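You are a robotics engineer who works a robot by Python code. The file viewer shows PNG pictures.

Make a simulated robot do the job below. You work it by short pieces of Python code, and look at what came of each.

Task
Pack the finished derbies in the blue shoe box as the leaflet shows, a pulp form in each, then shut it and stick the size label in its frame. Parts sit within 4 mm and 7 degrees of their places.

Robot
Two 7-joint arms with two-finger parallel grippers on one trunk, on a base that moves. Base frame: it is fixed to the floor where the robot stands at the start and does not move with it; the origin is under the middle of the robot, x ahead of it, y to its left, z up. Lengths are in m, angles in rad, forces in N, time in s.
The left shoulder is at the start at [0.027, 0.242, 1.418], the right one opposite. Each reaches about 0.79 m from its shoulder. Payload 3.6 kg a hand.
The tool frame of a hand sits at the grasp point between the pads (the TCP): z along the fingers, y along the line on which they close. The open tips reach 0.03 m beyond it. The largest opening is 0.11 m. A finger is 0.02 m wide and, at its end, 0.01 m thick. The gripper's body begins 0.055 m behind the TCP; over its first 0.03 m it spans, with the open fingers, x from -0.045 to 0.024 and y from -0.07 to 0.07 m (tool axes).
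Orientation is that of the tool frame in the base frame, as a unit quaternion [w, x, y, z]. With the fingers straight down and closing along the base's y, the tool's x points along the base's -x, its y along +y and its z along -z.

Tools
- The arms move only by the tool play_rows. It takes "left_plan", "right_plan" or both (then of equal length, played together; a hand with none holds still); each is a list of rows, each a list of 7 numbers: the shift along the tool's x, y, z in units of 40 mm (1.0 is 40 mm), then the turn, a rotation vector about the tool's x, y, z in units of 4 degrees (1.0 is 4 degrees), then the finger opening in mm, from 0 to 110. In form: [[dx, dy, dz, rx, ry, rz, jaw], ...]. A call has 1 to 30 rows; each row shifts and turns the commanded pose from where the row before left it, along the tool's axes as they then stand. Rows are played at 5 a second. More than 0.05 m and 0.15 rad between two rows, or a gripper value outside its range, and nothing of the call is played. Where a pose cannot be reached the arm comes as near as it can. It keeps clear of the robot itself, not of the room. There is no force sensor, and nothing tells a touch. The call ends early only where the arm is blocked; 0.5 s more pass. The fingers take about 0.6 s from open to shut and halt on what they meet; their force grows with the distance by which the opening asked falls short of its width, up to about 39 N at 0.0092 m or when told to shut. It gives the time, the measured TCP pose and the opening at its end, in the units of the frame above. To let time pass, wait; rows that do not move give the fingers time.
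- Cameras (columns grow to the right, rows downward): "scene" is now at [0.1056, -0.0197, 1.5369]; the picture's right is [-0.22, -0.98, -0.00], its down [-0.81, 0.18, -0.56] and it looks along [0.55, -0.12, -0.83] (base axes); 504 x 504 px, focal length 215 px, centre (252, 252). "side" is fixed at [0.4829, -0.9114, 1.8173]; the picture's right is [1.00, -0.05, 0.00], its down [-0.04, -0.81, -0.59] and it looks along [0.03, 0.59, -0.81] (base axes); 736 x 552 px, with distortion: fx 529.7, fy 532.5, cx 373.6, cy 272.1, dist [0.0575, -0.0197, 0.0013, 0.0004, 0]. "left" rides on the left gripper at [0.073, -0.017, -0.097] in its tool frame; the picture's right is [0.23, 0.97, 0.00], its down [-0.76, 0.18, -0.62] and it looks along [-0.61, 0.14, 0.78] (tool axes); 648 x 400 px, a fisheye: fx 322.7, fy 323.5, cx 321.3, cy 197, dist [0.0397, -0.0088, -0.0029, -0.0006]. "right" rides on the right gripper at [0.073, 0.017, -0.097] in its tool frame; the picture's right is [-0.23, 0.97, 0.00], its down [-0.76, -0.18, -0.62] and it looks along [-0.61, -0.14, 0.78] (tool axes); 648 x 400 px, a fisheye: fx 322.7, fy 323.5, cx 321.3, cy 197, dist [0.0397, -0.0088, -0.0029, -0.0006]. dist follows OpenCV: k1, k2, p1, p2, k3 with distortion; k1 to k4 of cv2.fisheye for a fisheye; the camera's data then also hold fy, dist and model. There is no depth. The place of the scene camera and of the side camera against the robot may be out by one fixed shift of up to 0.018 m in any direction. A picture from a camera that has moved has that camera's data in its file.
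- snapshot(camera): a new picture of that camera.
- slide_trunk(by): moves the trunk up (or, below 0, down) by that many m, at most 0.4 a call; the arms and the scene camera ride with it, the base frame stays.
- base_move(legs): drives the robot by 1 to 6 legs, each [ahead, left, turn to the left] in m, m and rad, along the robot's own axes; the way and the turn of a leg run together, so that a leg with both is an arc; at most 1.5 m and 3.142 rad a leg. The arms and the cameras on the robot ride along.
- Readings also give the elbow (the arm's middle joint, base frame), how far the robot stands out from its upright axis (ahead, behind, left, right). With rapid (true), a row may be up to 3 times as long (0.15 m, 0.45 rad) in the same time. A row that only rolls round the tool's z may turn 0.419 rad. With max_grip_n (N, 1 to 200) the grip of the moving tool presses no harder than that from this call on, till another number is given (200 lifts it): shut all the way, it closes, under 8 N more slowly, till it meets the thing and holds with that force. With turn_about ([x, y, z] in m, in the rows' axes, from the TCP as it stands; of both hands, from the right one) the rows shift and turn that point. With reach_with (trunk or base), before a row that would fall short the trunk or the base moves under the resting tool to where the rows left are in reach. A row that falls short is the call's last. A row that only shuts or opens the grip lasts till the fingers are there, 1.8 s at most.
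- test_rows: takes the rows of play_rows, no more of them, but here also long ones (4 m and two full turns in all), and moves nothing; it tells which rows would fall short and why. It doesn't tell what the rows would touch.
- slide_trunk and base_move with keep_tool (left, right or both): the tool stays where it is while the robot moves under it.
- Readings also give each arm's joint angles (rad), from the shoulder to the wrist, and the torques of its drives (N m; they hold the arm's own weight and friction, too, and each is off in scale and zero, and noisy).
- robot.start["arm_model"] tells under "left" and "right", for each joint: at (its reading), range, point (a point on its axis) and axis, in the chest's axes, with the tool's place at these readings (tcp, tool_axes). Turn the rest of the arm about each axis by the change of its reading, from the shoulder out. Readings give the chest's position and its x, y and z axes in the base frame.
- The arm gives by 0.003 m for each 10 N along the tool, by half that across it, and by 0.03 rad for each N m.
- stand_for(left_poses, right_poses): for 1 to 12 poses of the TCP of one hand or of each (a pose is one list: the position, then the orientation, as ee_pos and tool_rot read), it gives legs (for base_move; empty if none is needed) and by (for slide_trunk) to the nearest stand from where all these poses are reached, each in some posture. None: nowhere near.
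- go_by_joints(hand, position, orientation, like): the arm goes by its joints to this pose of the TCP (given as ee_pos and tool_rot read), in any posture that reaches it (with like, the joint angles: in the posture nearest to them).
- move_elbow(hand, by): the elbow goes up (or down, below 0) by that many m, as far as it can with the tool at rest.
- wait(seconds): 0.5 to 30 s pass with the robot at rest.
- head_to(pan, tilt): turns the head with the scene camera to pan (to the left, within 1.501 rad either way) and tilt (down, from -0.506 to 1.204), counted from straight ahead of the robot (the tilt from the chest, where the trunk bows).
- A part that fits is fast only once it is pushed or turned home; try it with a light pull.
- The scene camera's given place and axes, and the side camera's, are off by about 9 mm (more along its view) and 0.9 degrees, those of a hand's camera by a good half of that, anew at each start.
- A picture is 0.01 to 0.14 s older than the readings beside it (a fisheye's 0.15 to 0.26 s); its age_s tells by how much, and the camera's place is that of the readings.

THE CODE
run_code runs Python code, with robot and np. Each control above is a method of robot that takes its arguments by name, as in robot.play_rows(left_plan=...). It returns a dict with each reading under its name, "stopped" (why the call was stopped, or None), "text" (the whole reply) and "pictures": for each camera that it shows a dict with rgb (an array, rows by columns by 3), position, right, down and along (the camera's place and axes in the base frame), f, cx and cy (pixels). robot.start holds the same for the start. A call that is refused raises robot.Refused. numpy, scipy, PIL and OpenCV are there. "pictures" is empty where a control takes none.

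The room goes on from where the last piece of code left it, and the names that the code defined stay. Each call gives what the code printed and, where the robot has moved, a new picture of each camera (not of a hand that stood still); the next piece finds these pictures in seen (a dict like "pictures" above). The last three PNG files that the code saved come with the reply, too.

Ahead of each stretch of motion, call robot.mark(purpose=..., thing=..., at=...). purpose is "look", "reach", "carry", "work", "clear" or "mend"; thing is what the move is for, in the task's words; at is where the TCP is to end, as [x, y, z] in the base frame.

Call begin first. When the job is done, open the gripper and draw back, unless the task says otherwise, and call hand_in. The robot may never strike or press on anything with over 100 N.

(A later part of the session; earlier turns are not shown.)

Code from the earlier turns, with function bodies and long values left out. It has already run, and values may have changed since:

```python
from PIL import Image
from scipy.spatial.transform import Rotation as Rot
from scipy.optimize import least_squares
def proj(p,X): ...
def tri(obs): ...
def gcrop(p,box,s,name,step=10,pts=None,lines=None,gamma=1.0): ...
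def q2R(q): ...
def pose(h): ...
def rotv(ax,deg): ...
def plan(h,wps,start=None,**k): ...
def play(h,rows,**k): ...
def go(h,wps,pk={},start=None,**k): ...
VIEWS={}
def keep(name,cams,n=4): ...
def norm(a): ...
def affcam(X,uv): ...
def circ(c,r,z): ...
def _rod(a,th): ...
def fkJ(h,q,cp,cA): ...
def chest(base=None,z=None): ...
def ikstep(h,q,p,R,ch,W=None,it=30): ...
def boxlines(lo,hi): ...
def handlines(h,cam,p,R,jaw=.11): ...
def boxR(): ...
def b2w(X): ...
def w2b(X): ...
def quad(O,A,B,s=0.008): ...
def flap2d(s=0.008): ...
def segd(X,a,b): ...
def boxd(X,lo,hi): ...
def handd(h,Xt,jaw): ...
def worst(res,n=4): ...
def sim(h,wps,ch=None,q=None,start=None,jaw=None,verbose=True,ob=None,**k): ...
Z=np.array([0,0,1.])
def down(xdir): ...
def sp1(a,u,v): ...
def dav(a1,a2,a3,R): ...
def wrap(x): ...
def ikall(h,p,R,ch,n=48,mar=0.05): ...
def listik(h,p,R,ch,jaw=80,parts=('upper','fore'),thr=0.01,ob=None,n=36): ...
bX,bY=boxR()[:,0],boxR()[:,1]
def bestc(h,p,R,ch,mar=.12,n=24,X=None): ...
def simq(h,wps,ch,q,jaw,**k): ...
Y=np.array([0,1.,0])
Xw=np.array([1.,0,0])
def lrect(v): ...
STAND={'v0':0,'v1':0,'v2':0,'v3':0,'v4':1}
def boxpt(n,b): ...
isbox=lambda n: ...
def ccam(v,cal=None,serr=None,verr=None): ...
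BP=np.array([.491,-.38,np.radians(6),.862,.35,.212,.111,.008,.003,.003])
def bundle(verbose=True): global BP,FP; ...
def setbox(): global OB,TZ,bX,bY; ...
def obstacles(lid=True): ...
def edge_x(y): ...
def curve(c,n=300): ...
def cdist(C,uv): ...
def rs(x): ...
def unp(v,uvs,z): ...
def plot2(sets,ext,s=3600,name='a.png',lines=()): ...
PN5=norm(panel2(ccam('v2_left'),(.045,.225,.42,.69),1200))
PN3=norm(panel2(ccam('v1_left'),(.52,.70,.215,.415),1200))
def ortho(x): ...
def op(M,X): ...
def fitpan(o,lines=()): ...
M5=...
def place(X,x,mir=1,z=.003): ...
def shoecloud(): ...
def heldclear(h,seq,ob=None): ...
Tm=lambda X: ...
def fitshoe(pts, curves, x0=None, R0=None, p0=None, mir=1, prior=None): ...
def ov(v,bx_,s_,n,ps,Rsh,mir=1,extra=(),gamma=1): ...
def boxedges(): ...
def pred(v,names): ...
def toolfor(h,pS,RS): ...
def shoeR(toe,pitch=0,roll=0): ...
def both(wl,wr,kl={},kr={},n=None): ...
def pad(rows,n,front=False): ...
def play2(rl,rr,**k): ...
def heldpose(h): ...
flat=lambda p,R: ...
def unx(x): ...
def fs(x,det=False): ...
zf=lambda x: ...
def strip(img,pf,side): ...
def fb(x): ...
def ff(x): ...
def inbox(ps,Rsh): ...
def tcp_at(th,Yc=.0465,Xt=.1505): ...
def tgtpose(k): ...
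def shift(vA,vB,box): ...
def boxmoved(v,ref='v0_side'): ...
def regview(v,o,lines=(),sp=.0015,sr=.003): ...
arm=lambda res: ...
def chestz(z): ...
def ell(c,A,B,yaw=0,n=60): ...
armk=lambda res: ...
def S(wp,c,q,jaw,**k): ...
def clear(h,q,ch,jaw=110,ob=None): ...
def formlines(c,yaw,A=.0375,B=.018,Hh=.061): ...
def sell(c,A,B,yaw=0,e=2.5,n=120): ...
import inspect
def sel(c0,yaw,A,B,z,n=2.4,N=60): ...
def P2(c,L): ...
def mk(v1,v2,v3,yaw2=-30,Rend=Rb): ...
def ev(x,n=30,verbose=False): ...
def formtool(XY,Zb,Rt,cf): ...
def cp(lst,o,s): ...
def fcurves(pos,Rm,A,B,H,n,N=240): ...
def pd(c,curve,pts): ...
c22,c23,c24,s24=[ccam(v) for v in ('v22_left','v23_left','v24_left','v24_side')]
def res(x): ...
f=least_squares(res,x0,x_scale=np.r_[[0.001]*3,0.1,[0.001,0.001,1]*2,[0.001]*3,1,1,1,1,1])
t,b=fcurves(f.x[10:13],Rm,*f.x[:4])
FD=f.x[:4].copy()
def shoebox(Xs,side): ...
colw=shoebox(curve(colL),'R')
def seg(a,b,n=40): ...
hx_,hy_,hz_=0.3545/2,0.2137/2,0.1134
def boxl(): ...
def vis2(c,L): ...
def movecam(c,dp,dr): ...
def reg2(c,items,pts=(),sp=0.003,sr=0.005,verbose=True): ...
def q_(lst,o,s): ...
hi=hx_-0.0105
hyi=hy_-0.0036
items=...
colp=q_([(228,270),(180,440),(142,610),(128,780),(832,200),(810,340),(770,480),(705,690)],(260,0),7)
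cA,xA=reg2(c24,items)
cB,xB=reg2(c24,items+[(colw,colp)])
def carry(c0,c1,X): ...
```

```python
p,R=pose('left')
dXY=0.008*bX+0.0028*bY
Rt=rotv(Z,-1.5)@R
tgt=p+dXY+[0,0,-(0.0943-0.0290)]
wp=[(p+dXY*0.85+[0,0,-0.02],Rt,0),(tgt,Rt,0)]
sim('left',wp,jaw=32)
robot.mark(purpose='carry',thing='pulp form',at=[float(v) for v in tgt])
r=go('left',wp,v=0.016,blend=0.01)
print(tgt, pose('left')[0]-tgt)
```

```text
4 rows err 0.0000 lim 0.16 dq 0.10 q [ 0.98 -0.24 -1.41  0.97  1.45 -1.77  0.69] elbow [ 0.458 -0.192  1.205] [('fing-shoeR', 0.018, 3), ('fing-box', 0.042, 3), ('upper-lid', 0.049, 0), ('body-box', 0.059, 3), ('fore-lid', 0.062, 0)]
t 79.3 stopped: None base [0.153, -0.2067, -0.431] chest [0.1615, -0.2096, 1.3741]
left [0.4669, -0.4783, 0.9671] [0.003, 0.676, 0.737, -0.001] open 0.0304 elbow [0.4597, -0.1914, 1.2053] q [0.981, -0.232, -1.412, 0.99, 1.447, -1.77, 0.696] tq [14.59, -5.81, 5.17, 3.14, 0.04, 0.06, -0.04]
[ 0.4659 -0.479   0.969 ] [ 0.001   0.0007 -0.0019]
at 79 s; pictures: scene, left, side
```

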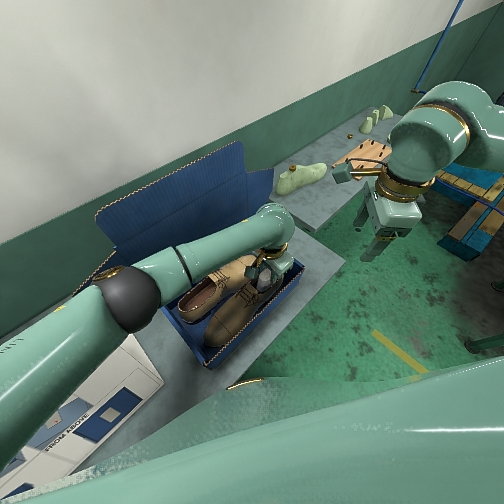

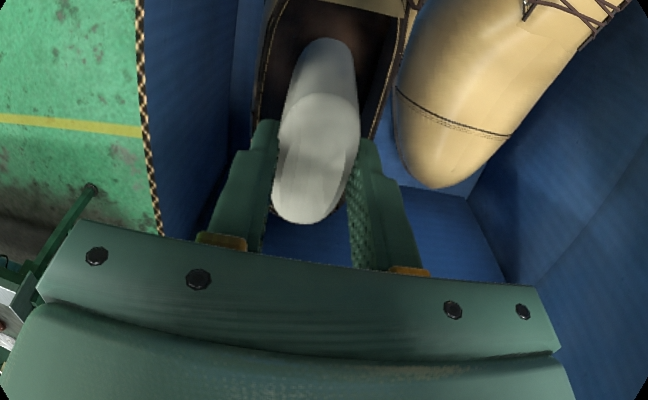

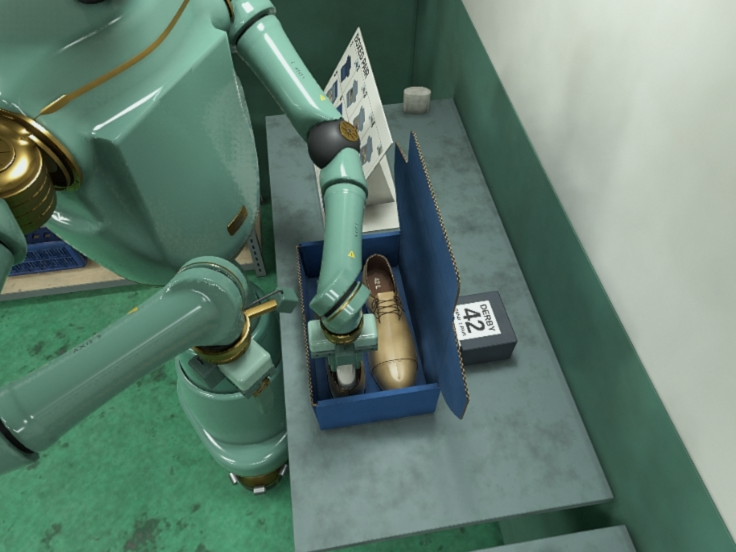

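```python
STAND['v25']=2; keep('v25',['left','side','scene'])
c25=ccam('v25_left')
gcrop(c25,(230,0,540,300),3.6,'a.png',gamma=0.55,lines=vis2(c25,boxl()+[colw]))
gcrop(ccam('v25_side'),(315,345,380,410),14,'b.png',gamma=0.6,lines=vis2(ccam('v25_side'),[colw]))
# insole text in earlier views
for v in VIEWS:
    if v.endswith('left') or v.endswith('right'): 
        c=ccam(v); print(v,np.round(w2b(c['position']),2),end=' | ')
```

```text
v0_right [ 0.24 -0.42  0.41] | v0_left [-0.33 -0.19  0.44] | v1_left [-0.4  -0.1   0.29] | v2_left [-0.56 -0.12  0.24] | v3_left [-0.51 -0.19  0.49] | v3_right [ 0.11 -0.13  0.37] | v4_left [ 0.03 -0.15  0.49] | v4_right [0.53 0.21 0.37] | v5_right [0.32 0.27 0.28] | v5_left [ 0.03 -0.15  0.49] | v6_right [0.28 0.24 0.13] | v6_left [ 0.03 -0.15  0.49] | v7_right [0.28 0.24 0.13] | v7_left [ 0.03 -0.15  0.49] | v8_right [0.45 0.23 0.36] | v8_left [ 0.03 -0.15  0.49] | v9_right [ 0.38 -0.18  0.27] | v9_left [-0.17 -0.06  0.41] | v10_right [-0.11  0.04  0.37] | v10_left [-0.6   0.26  0.39] | v11_right [-0.14  0.05  0.14] | v12_right [-0.15  0.06  0.15] | v13_left [-0.54  0.26  0.15] | v13_right [ 0.17 -0.13  0.37] | v14_left [-0.54  0.26  0.15] | v15_left [-0.54  0.26  0.24] | v16_left [-0.05 -0.06  0.29] | v17_left [-0.05 -0.06  0.16] | v18_left [-0.05 -0.06  0.16] | v19_left [-0.05 -0.06  0.15] | v20_left [-0.09 -0.06  0.35] | v21_left [-0.14  0.16  0.35] | v22_left [-0.11  0.16  0.21] | v23_left [-0.11  0.16  0.18] | v24_left [ 0.02 -0.06  0.28] | v25_left [ 0.03 -0.06  0.21] |
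at 79 s; pictures: a.png, b.png
```

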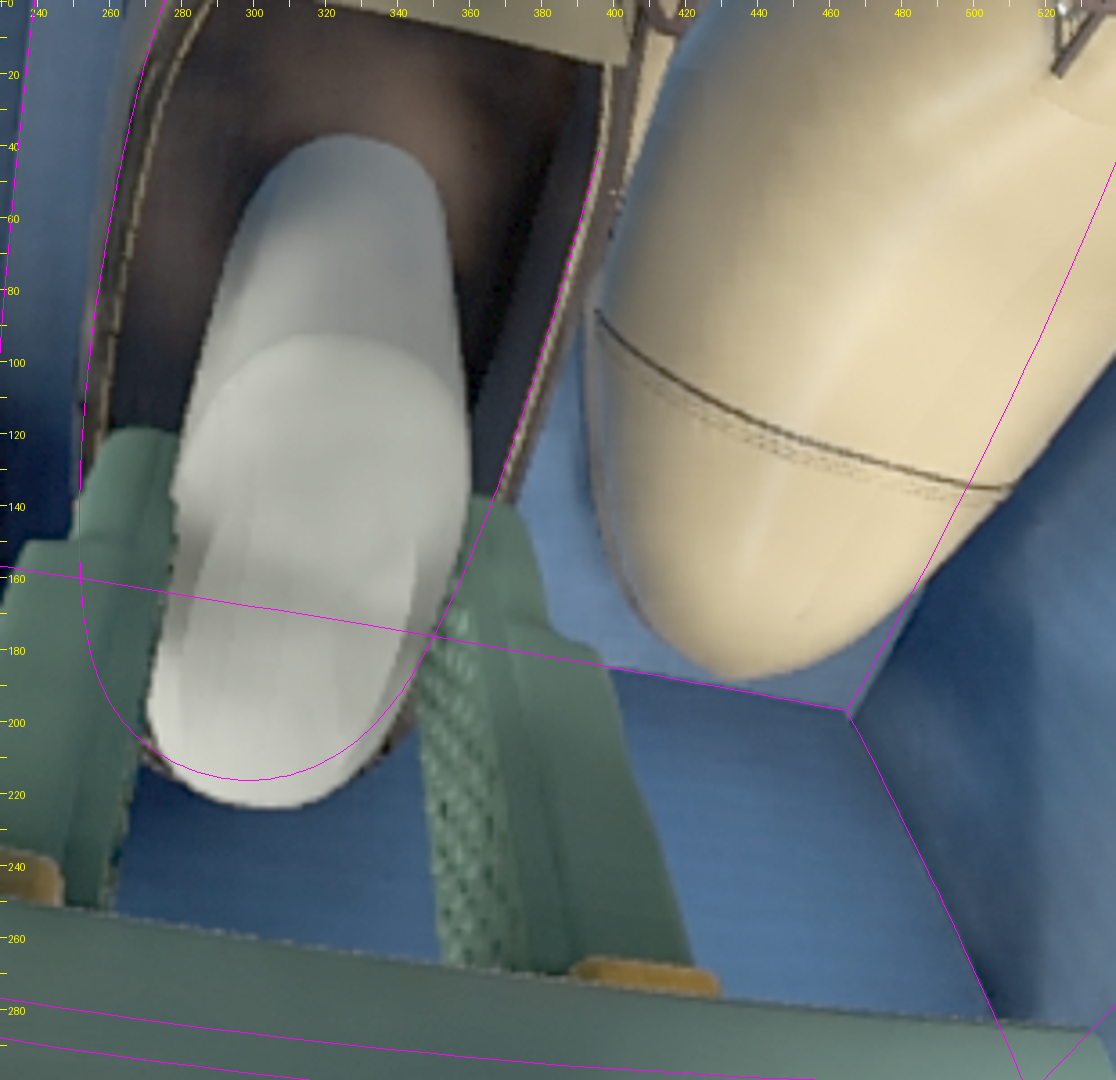

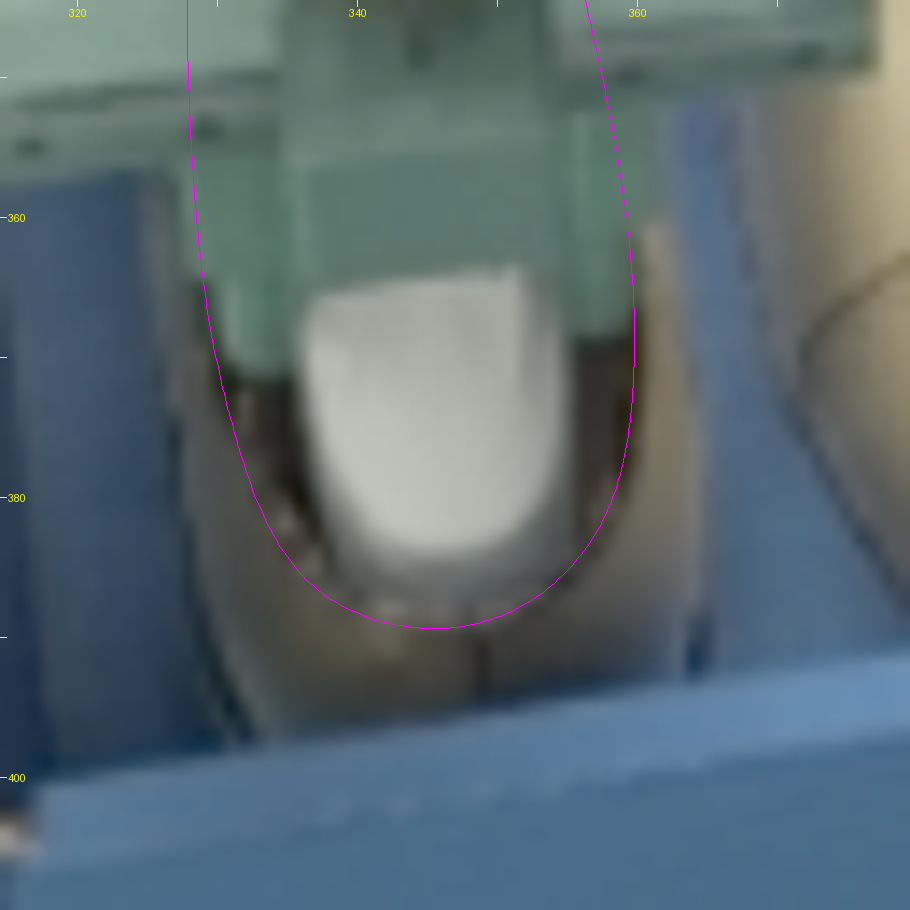

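```python
X0=b2w(np.array([0.115,-0.048,0.026]))
for v,nm,s,h in (('v20_left','a.png',14,32),('v21_side','b.png',24,18),('v21_scene','c.png',30,14)):
    c=ccam(v); u=np.asarray(proj(c,X0)).ravel().round().astype(int); print(v,u)
    gcrop(c,(u[0]-h,u[1]-h,u[0]+h,u[1]+h),s,nm,gamma=0.6,step=5)
```

```text
v20_left [284 158]
v21_side [347 388]
v21_scene [269 285]
at 79 s; pictures: a.png, b.png, c.png
```

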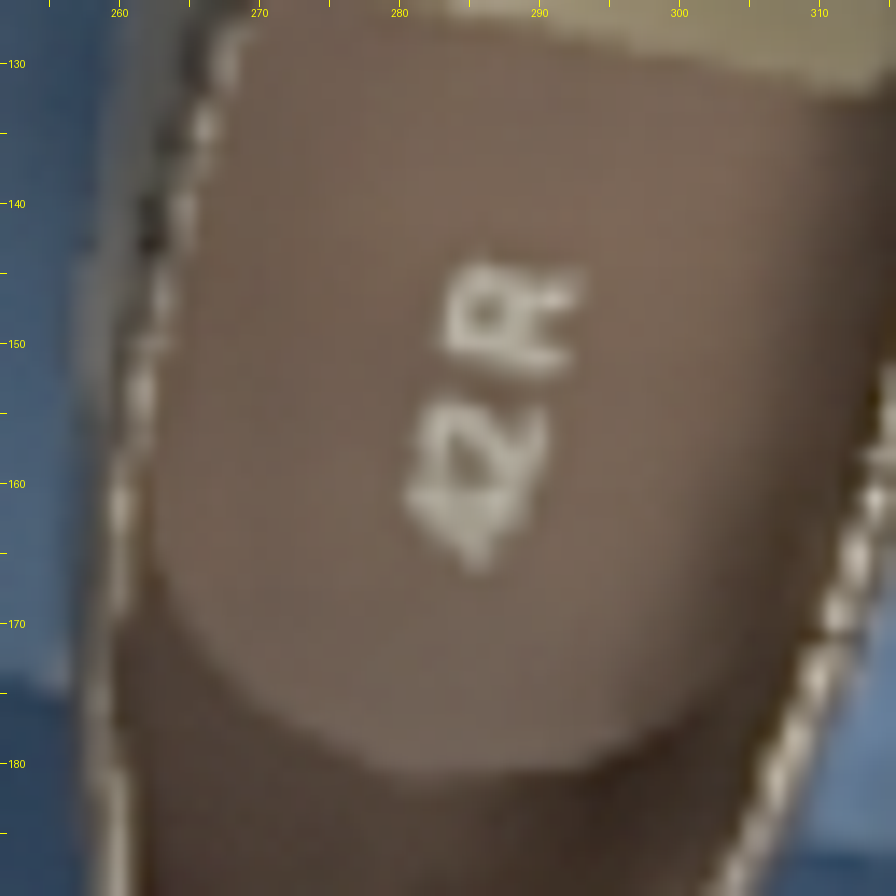

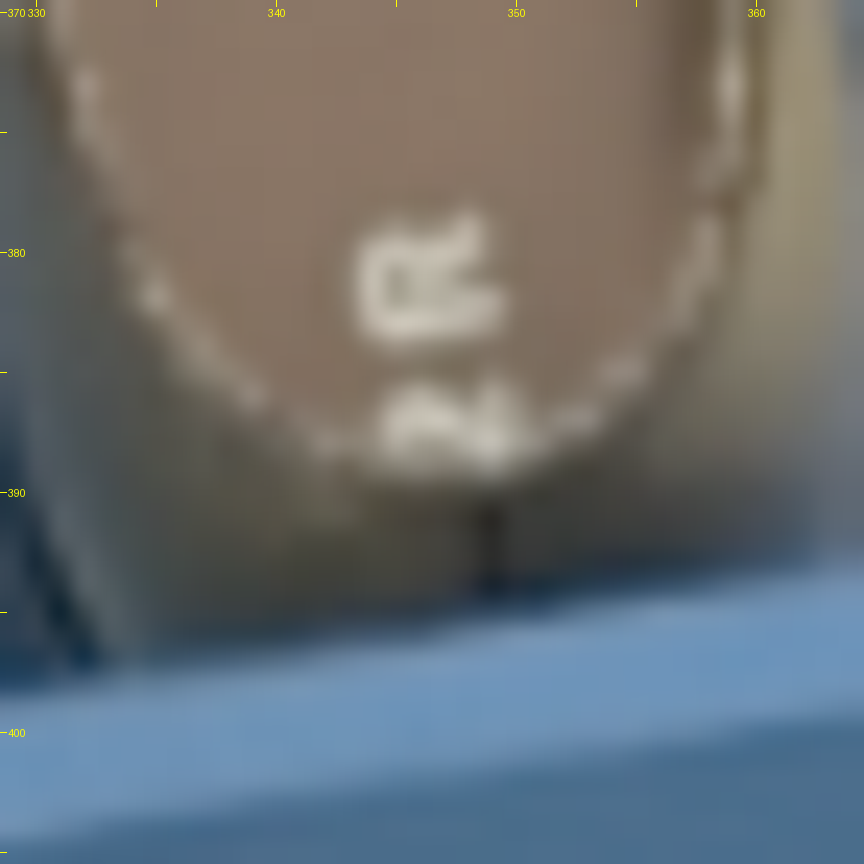

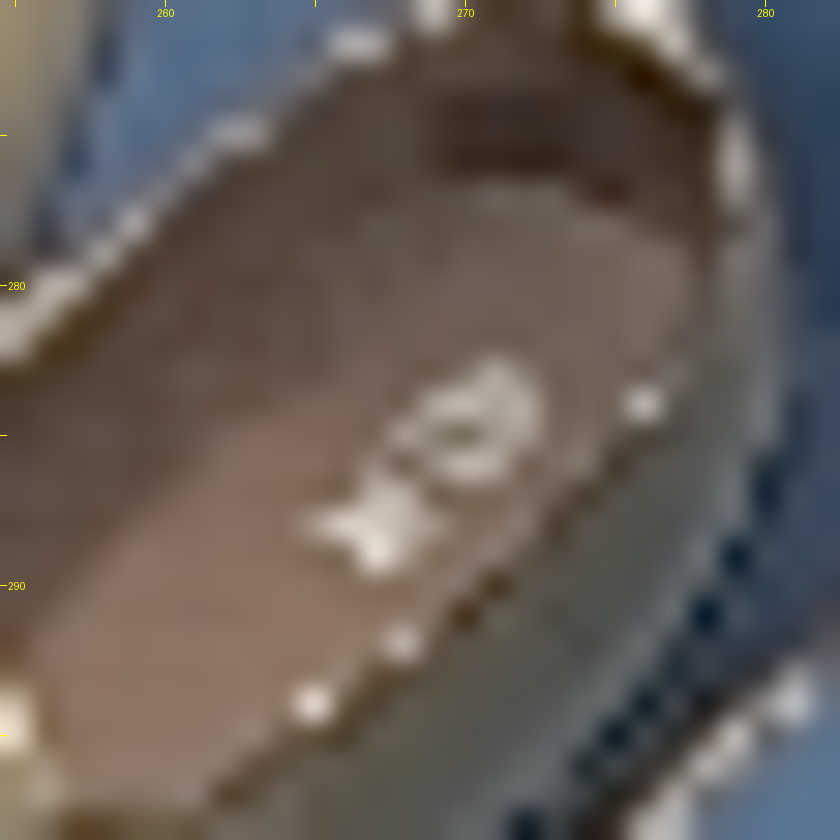

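```python
o=[(ccam('v20_left'),(287.6,148.4)),(ccam('v21_side'),(346.3,381.2)),(ccam('v21_scene'),(267.0,288.0))]
print(tri(o)); 
X=tri(o); X=X[0] if isinstance(X,tuple) else X; print(w2b(X))
X=tri(o[:2]); X=X[0] if isinstance(X,tuple) else X; print(w2b(X))
X=tri(o[1:]); X=X[0] if isinstance(X,tuple) else X; print(w2b(X))
items=[(seg((hi,-hyi,0.003),(hi,hyi,0.003)),q_([(612,668),(730,692),(845,714)],(230,0),3.6)),
(seg((-hi,hyi,0.003),(hi,hyi,0.003)),q_([(925,590),(890,650),(856,712)],(230,0),3.6))]
colp=q_([(166,60),(126,240),(106,400),(612,100),(590,230),(545,370),(510,490)],(230,0),3.6)
cA,xA=reg2(c25,items+[(colw,colp)])
for cc_ in (c25,cA):
    bb=carry(c24,cc_,b); print(np.round([w2b(v) for v in bb[[0,60,120,180]]],4), np.round(w2b(carry(c24,cc_,f.x[10:13])),4))
```

```text
(array([ 0.4655, -0.4829,  0.8763]), [[-1.3, 0.1], [0.2, 0.2], [-0.4, -0.1]])
[ 0.1022 -0.0476  0.025 ]
[ 0.1016 -0.0471  0.0251]
[ 0.1024 -0.0485  0.0262]
dp(box) [ 0.0091 -0.0008  0.0039] dr [1.62 0.77 0.45] res [ 1.4  1.6  1.3 -0.3  0.5  0.6 -0.8 -0.8 -1.3 -4.2  0.3 -0.5  1.6]
[[ 0.1313 -0.0448  0.0318]
 [ 0.0935 -0.0279  0.0375]
 [ 0.0573 -0.0453  0.0425]
 [ 0.0962 -0.0615  0.0367]] [ 0.0943 -0.0447  0.0372]
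[[ 0.1348 -0.0466  0.0325]
 [ 0.0971 -0.03    0.0392]
 [ 0.0612 -0.0476  0.0455]
 [ 0.1    -0.0635  0.0386]] [ 0.098  -0.0468  0.039 ]
at 79 s; pictures: none, as the robot has not moved
```

```python
p,R=pose('left')
def rel(R,d,jaw,rot=(0,0,0)): 
    return list((R.T@np.array(d))/0.04)+list(np.array(rot)/4.0)+[jaw]
rows=[rel(R,[0,0,-0.0055],0),rel(R,-0.0042*bX+[0,0,-0.003],0),rel(R,[0,0,0],0)]
robot.mark(purpose='carry',thing='pulp form',at=[float(v) for v in p-0.0042*bX+[0,0,-0.0085]])
r=play('left',rows)
STAND['v26']=2
```

```text
t 80.1 stopped: None base [0.153, -0.2067, -0.431] chest [0.1614, -0.2092, 1.3741]
left [0.467, -0.4735, 0.9599] [0.003, 0.677, 0.736, -0.002] open 0.0308 elbow [0.4623, -0.1863, 1.1981] q [0.967, -0.218, -1.419, 0.998, 1.435, -1.756, 0.689] tq [13.7, -5.62, 4.85, 2.72, 0.09, 0.3, -0.07]
at 80 s; pictures: scene, left, side
```

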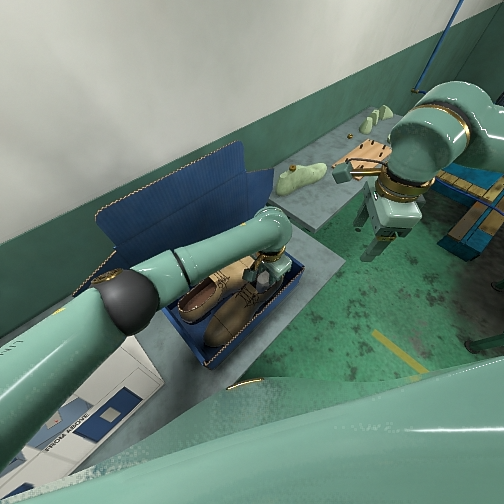

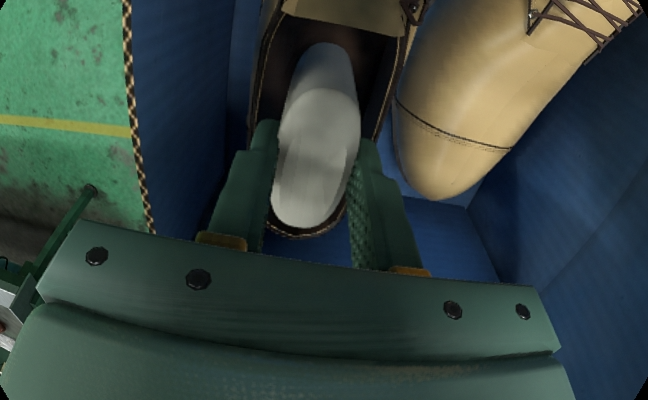

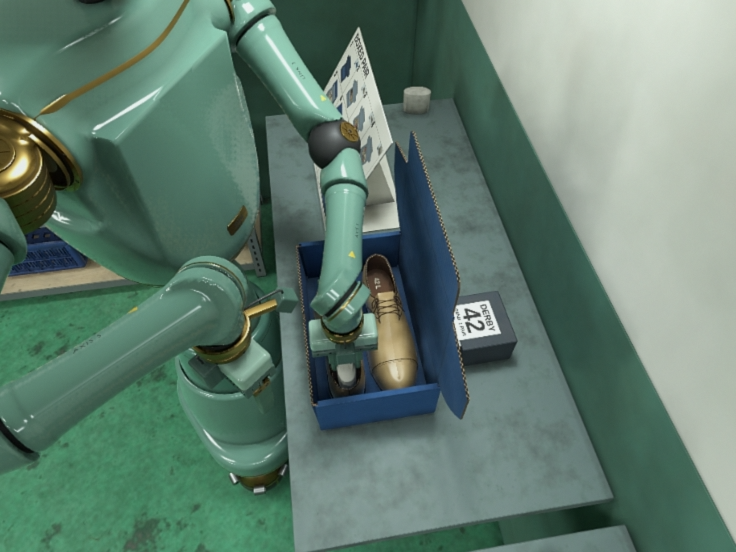

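```python
keep('v26',['left','side','scene'])
c26=ccam('v26_left')
gcrop(c26,(230,0,430,250),4.4,'a.png',gamma=0.55,lines=vis2(c26,[colw]))
gcrop(c26,(380,150,530,300),5,'b.png',gamma=0.5,lines=vis2(c26,boxl()))
```

```text
at 80 s; pictures: a.png, b.png
```

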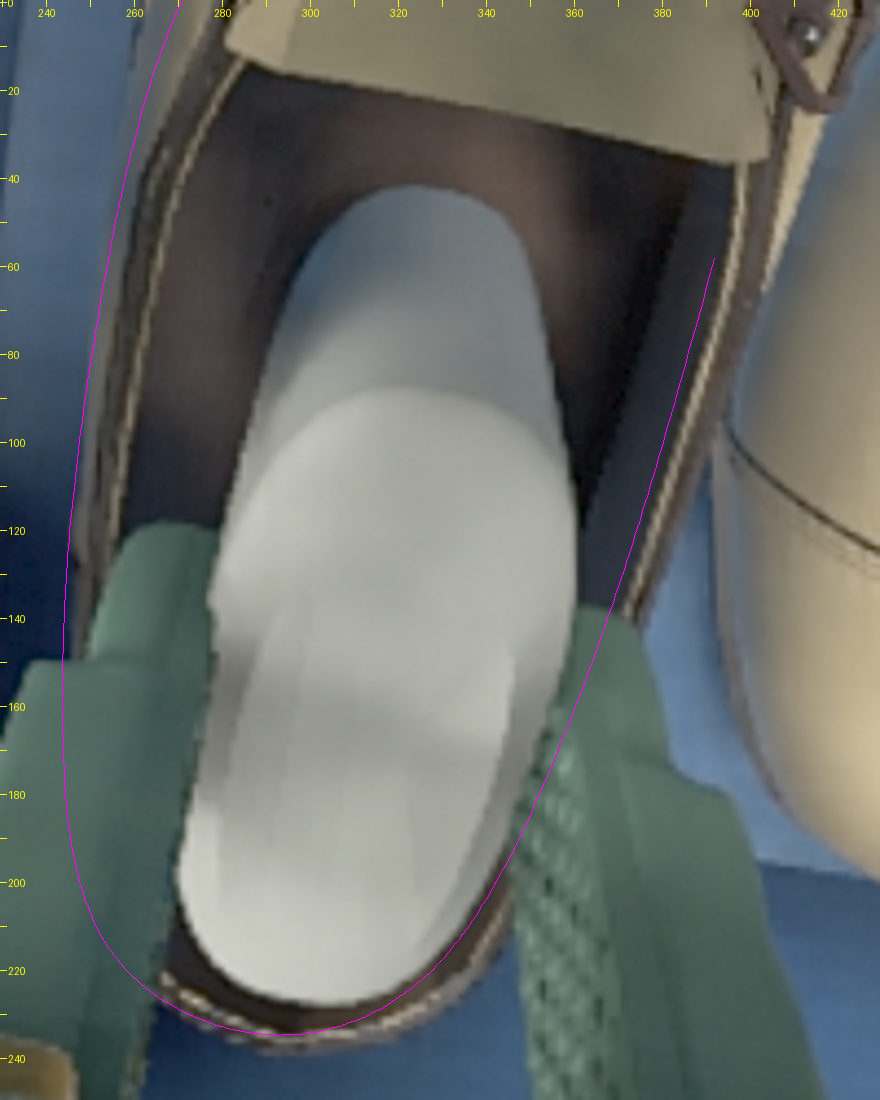

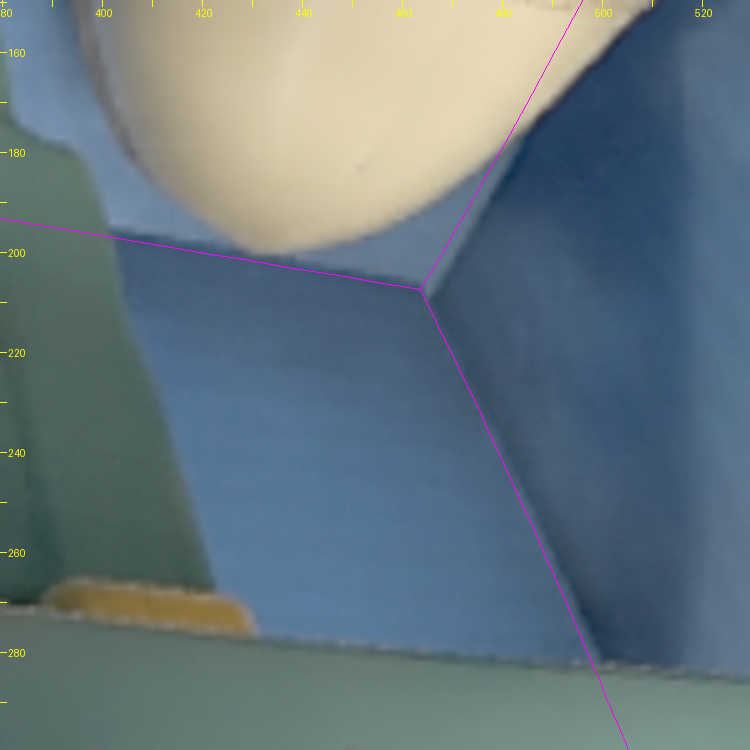

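```python
p,R=pose('left')
robot.mark(purpose='clear',thing='pulp form',at=[float(v) for v in p+[0,0,0.09]])
rows=[rel(R,[0,0,0],39),rel(R,[0,0,0.012],39),rel(R,[0,0,0.03],39),rel(R,-0.012*bX+[0,0,0.035],44),rel(R,-0.02*bX+[0,0,0.015],50)]
r=play('left',rows)
STAND['v27']=2
```

```text
t 81.8 stopped: None base [0.153, -0.2067, -0.431] chest [0.1616, -0.2094, 1.374]
left [0.4622, -0.4426, 1.0501] [0.002, 0.676, 0.737, -0.003] open 0.0502 elbow [0.5074, -0.1548, 1.2247] q [1.087, -0.061, -1.381, 1.408, 1.717, -2.063, 1.026] tq [15.36, -4.08, 6.57, 2.91, 0.11, -0.08, -0.07]
at 82 s; pictures: scene, left, side
```

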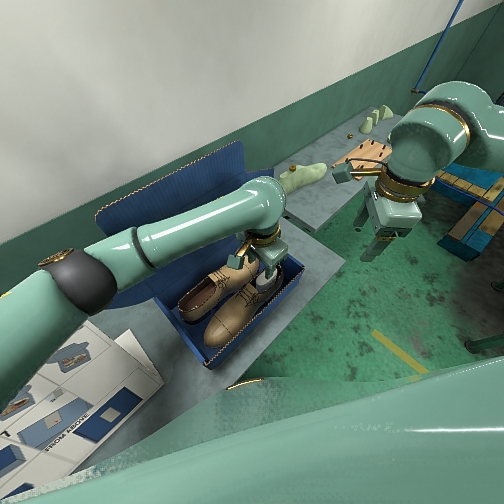

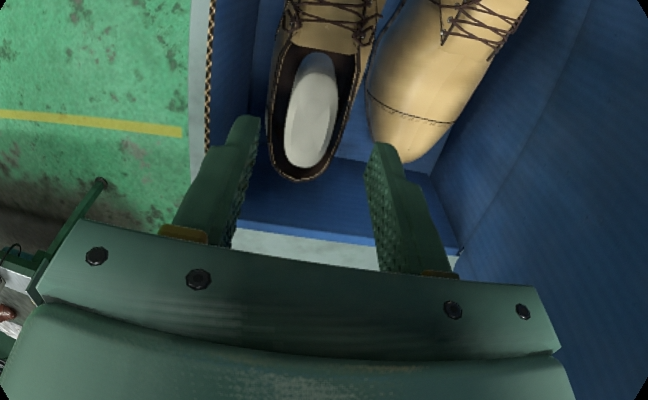

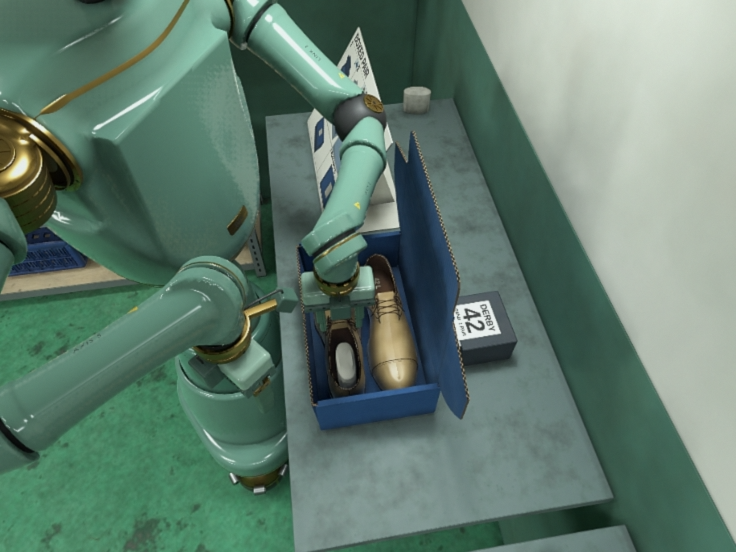

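```python
keep('v27',['left','side','scene'])
c27=ccam('v27_left')
def fbox(X,Y_,Zb=0.025,yaw=0): return fcurves(b2w(np.array([X,Y_,Zb])),rotv(Z,-83.52+yaw),*FD)
t,b=fbox(0.0947,-0.0477)
gcrop(c27,(250,30,380,200),6,'a.png',gamma=0.6,lines=vis2(c27,[colw,t]))
gcrop(c27,(200,120,480,270),4,'b.png',gamma=0.55,lines=vis2(c27,boxl()))
s27=ccam('v27_side');gcrop(s27,(315,325,380,410),12,'c.png',gamma=0.6,lines=vis2(s27,[colw,t]))
```

```text
at 82 s; pictures: a.png, b.png, c.png
```

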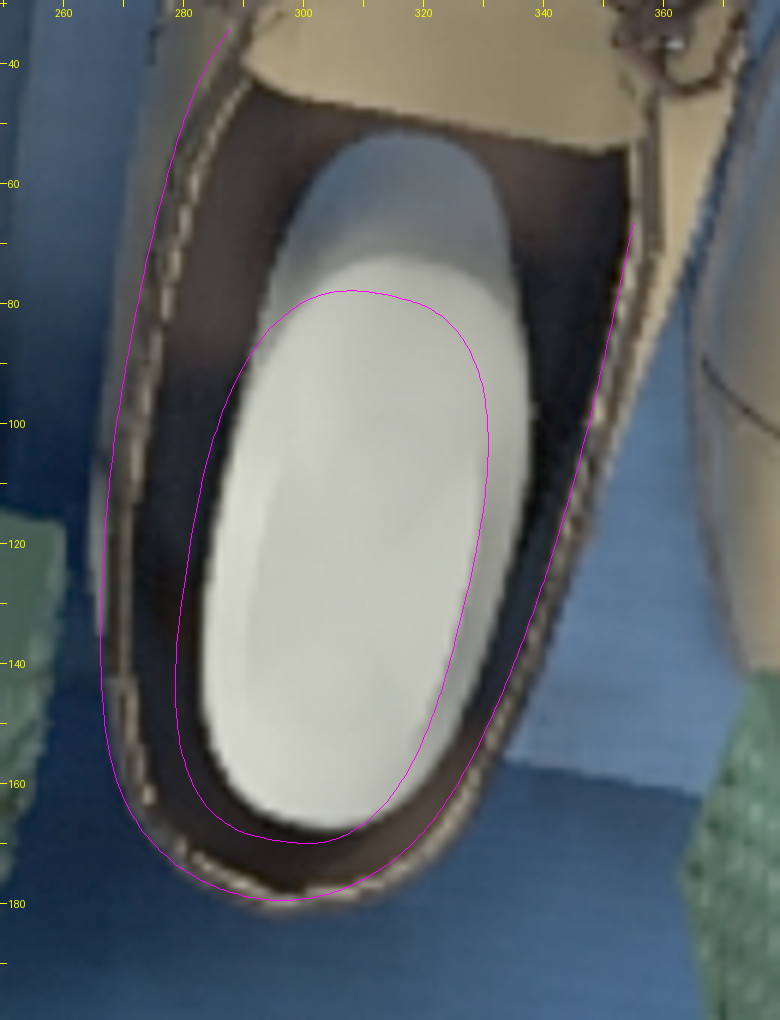

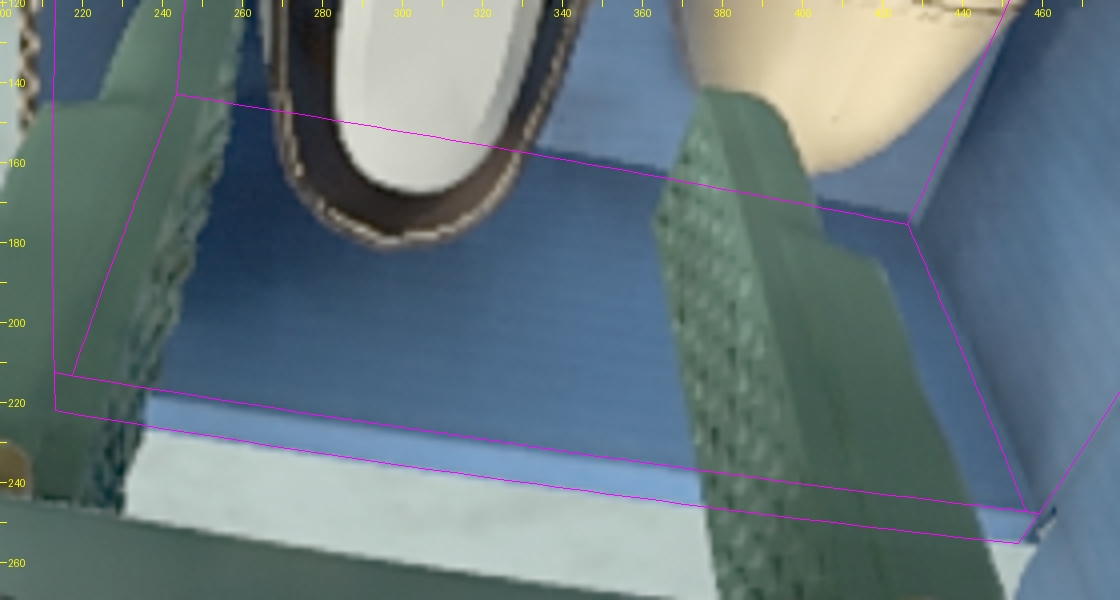

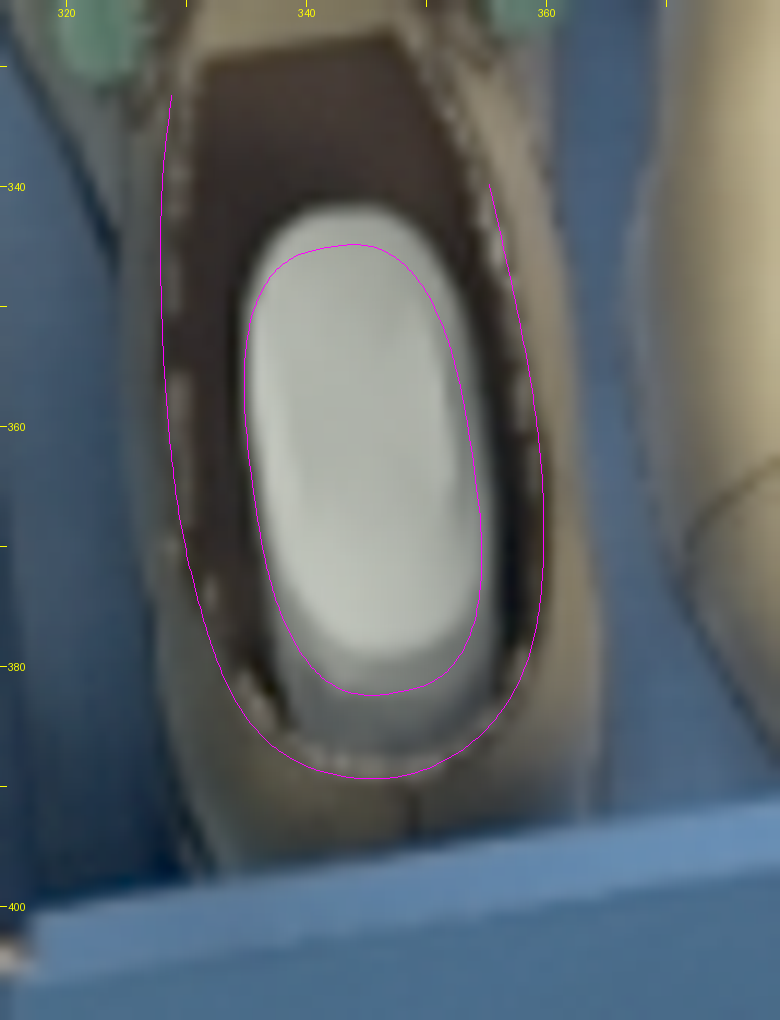

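```python
items=[(seg((hi,-hyi,0.003),(hi,hyi,0.003)),q_([(535,146),(665,170),(822,198),(905,214)],(200,120),4)),
(seg((-hi,hyi,0.003),(hi,hyi,0.003)),q_([(1018,20),(970,120),(922,222)],(200,120),4)),
(seg((hi,-hy_,hz_),(hi,hy_,hz_)),q_([(150,394),(400,431),(690,469),(1000,510)],(200,120),4)),
(seg((hx_,-hy_,hz_),(hx_,hy_,hz_)),q_([(150,428),(400,468),(700,506),(1000,542)],(200,120),4))]
# collar: middle of the dark rim
colp=q_([(205,130),(160,250),(130,420),(118,600),(125,740),(175,855),(290,910),(400,890),(478,800),(545,640),(600,460),(640,280)],(250,30),6)
cA,xA=reg2(c27,items+[(colw,colp)])
T27=q_([(390,256),(460,268),(515,320),(533,420),(520,540),(490,660),(450,760),(400,812),(335,829),(265,815),(220,765),(201,670),(215,540),(245,400),(285,305),(330,268)],(250,30),6)
B27=q_([(305,195),(350,145),(410,128),(465,145),(500,195)],(250,30),6)
TS=q_([(350,203),(410,218),(450,275),(480,420),(487,560),(460,620),(380,652),(315,630),(275,550),(247,400),(243,300),(275,230)],(315,325),12)
colS=q_([(178,140),(175,380),(200,560),(255,700),(330,765),(400,768),(470,735),(520,640),(530,500),(505,300)],(315,325),12)
sA,_=reg2(s27,[(colw,colS),(seg((hx_,-hy_,hz_),(hx_,hy_,hz_)),q_([(60,983),(400,938),(770,890)],(315,325),12)),(seg((hi,-hy_,hz_),(hi,hy_,hz_)),q_([(60,908),(400,858),(770,803)],(315,325),12))],sp=0.002,sr=0.001)
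def fitform(obsT,obsB,X0,free_tilt=True):
    def res(x):
        Rm=rotv(Z,-83.52+x[3])@rotv(Y,x[4])@rotv(Xw,x[5])
        t,b=fcurves(b2w(x[:3]),Rm,*FD); o=[]
        for c,px,w in obsT: o.append(w*pd(c,t,px))
        for c,px,w in obsB: o.append(w*pd(c,b,px))
        o.append(x[4:6]*0.3)
        return np.concatenate(o)
    f=least_squares(res,np.r_[X0,0,0,0],x_scale=[.001]*3+[1]*3); print(np.round(f.x,4),np.sqrt(np.mean(f.fun**2))); return f.x
FM_R=fitform([(cA,T27,1),(sA,TS,1.5)],[(cA,B27,1)],(0.0947,-0.0477,0.025))
```

```text
dp(box) [-0.0011 -0.0014 -0.0039] dr [-0.61 -0.06 -0.51] res [-1.1 -0.7 -0.9 -0.8 -0.7  0.1  0.5  0.1  0.  -0.3  0.6 -0.8 -0.  -0.3
  0.3 -1.3  0.9  0.7  0.2 -0.   0.4  0.8  1.9  0.8 -0.3 -0.4 -0.6]
dp(box) [-0.0008 -0.0002  0.0008] dr [ 0.   -0.    0.01] res [-0.7 -0.7 -0.9 -1.6 -1.3 -1.4 -1.2 -1.4 -1.3 -0.9  0.4  1.1  1.9  0.2
  0.4  0.6]
[ 0.0898 -0.0465  0.0294  0.3604 -1.1277  0.2771] 0.5596098194395396
at 82 s; pictures: none, as the robot has not moved
```

```python
def fitform2(obsT,obsB,X0,Zb=None,freeH=True):
    def res(x):
        Rm=rotv(Z,-83.52+x[3]); xx=x[:3].copy()
        if Zb is not None: xx[2]=Zb
        t,b=fcurves(b2w(xx),Rm,x[4],x[5],x[6],FD[3]); o=[]
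        for c,px,w in obsT: o.append(w*pd(c,t,px))
        for c,px,w in obsB: o.append(w*pd(c,b,px))
        o.append((x[4:7]-FD[:3])/[0.001,0.001,0.003]); o.append([(x[2]-0.025)*10])
        return np.concatenate(o)
    f=least_squares(res,np.r_[X0,0,FD[:3]],x_scale=[.001]*3+[1]+[.001]*3); print(np.round(f.x,4),np.sqrt(np.mean(f.fun**2))); return f.x
fitform2([(cA,T27,1)],[(cA,B27,1)],(0.0947,-0.0477,0.025),Zb=0.025)
fitform2([(cA,T27,1),(sA,TS,1.5)],[(cA,B27,1)],(0.0947,-0.0477,0.025),Zb=0.025)
fitform2([(cA,T27,1),(sA,TS,1.5)],[(cA,B27,1)],(0.0947,-0.0477,0.025))
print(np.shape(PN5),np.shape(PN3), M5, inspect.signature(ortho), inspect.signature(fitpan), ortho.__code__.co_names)
Image.fromarray(PN5.astype(np.uint8)).save('a.png')
```

```text
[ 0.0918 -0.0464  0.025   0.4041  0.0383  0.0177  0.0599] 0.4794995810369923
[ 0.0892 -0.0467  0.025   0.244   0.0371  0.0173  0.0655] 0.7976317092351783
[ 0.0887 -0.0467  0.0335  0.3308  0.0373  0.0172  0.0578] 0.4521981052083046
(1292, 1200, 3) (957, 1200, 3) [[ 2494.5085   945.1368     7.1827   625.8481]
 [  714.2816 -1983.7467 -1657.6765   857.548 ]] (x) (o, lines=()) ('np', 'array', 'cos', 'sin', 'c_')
at 82 s; pictures: a.png
```

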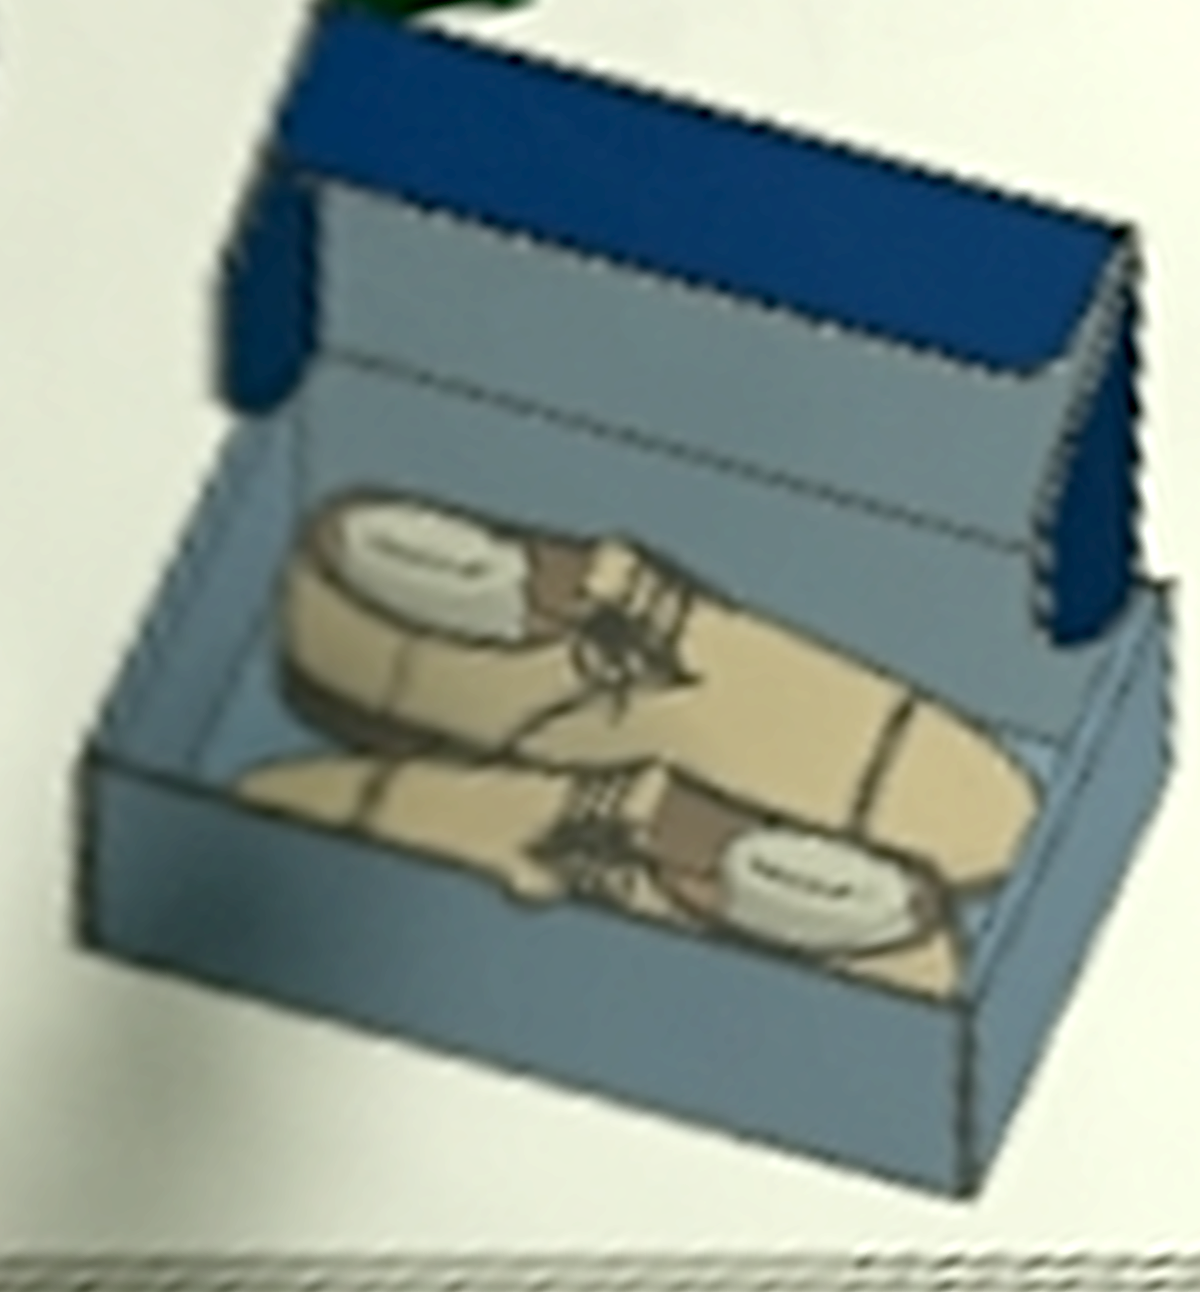

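```python
def form_in_tool(c,T,B,h='left',x0=None,tilt=0.3,pr=None):
    p,R=pr if pr is not None else pose(h)
    def res(x):
        Rm=R@np.diag([-1.,1,-1])@rotv(Z,x[3])@rotv(Y,x[4])@rotv(Xw,x[5])
        t,b=fcurves(p+R@x[:3],Rm,*FD)
        return np.r_[pd(c,t,T),pd(c,b,B),x[4]*tilt,x[5]*1.0]
    f=least_squares(res,np.r_[x0,0,0,0],x_scale=[.001]*3+[1]*3); print('in tool',np.round(f.x,4),np.sqrt(np.mean(f.fun**2))); return f.x
xt=form_in_tool(c27,T27,B27,x0=(-0.03,0,0.17),tilt=2)
T26=q_([(400,386),(480,402),(545,445),(577,540),(560,700),(500,850),(450,945),(390,993),(325,1004),(255,990),(200,945),(178,870),(190,760),(215,570),(260,470),(320,405)],(230,0),4.4)
B26=q_([(310,250),(355,200),(420,184),(480,198),(525,245)],(230,0),4.4)
p26=np.array([0.467,-0.4735,0.9599]);R26=q2R([0.003,0.677,0.736,-0.002])
x26=form_in_tool(c26,T26,B26,x0=(0,0,0.08),tilt=0.02,pr=(p26,R26))
p,R=pose('left'); print('now',w2b(p+R@xt[:3]),'v26',w2b(p26+R26@x26[:3]))
```

```text
in tool [-0.0252  0.0031  0.1673  2.4321 -0.1629  0.3343] 0.5023909898943932
in tool [0.0024 0.0017 0.0789 1.4381 4.4194 0.5821] 0.5619849226283796
now [ 0.0882 -0.0442  0.0317] v26 [ 0.0912 -0.0432  0.0296]
at 82 s; pictures: none, as the robot has not moved
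```

```python
p,R=pose('left')
want=np.array([-0.0003,0.0022,0.0805])
d=R@(xt[:3]-want)
print(d@bX,d@bY,d[2], w2b(p+d))
tgt=p+d
robot.mark(purpose='mend',thing='pulp form',at=[float(v) for v in tgt])
rows=plan('left',[(tgt+[0,0,0.035],R,42),(tgt,R,40)],v=0.025,blend=0.015)
r=play('left',rows)
```

```text
0.025474160324079242 0.00011056174401813687 -0.08658810729130749 [ 0.0873 -0.0462  0.1122]
t 83.7 stopped: None base [0.153, -0.2067, -0.431] chest [0.1616, -0.2095, 1.3741]
left [0.4673, -0.4685, 0.9642] [0.0, 0.677, 0.736, 0.0] open 0.0402 elbow [0.4632, -0.185, 1.1966] q [0.963, -0.201, -1.401, 1.037, 1.445, -1.798, 0.714] tq [14.99, -4.98, 5.2, 3.63, 0.01, 0.02, -0.01]
at 84 s; pictures: scene, left, side
```

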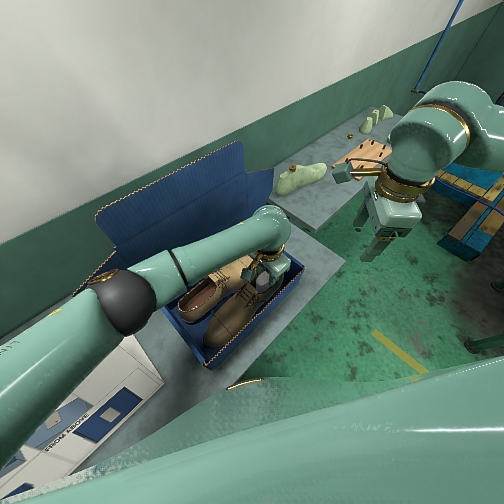

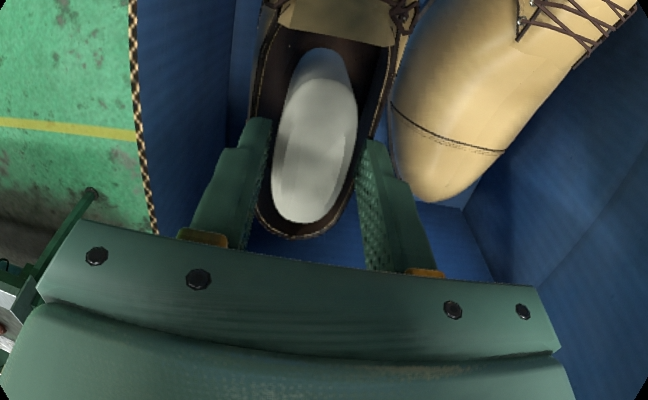

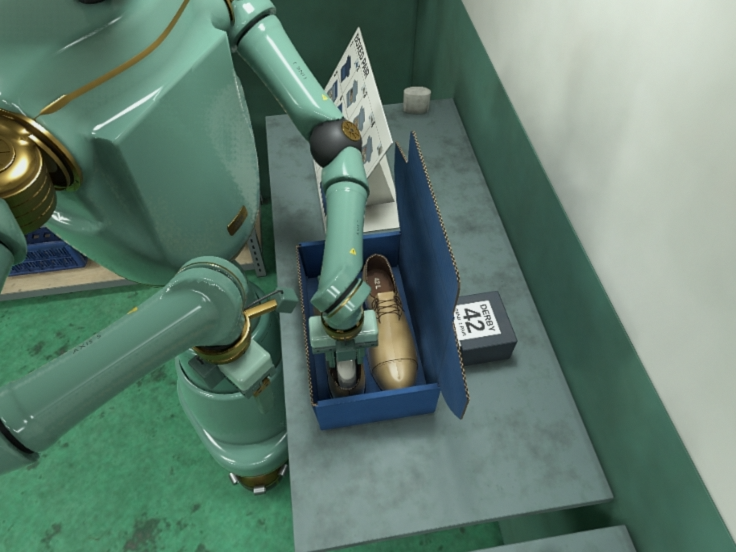

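```python
STAND['v28']=2; keep('v28',['left','side'])
c28=ccam('v28_left')
gcrop(c28,(240,20,410,250),5,'a.png',gamma=0.55)
```

```text
at 84 s; pictures: a.png
```

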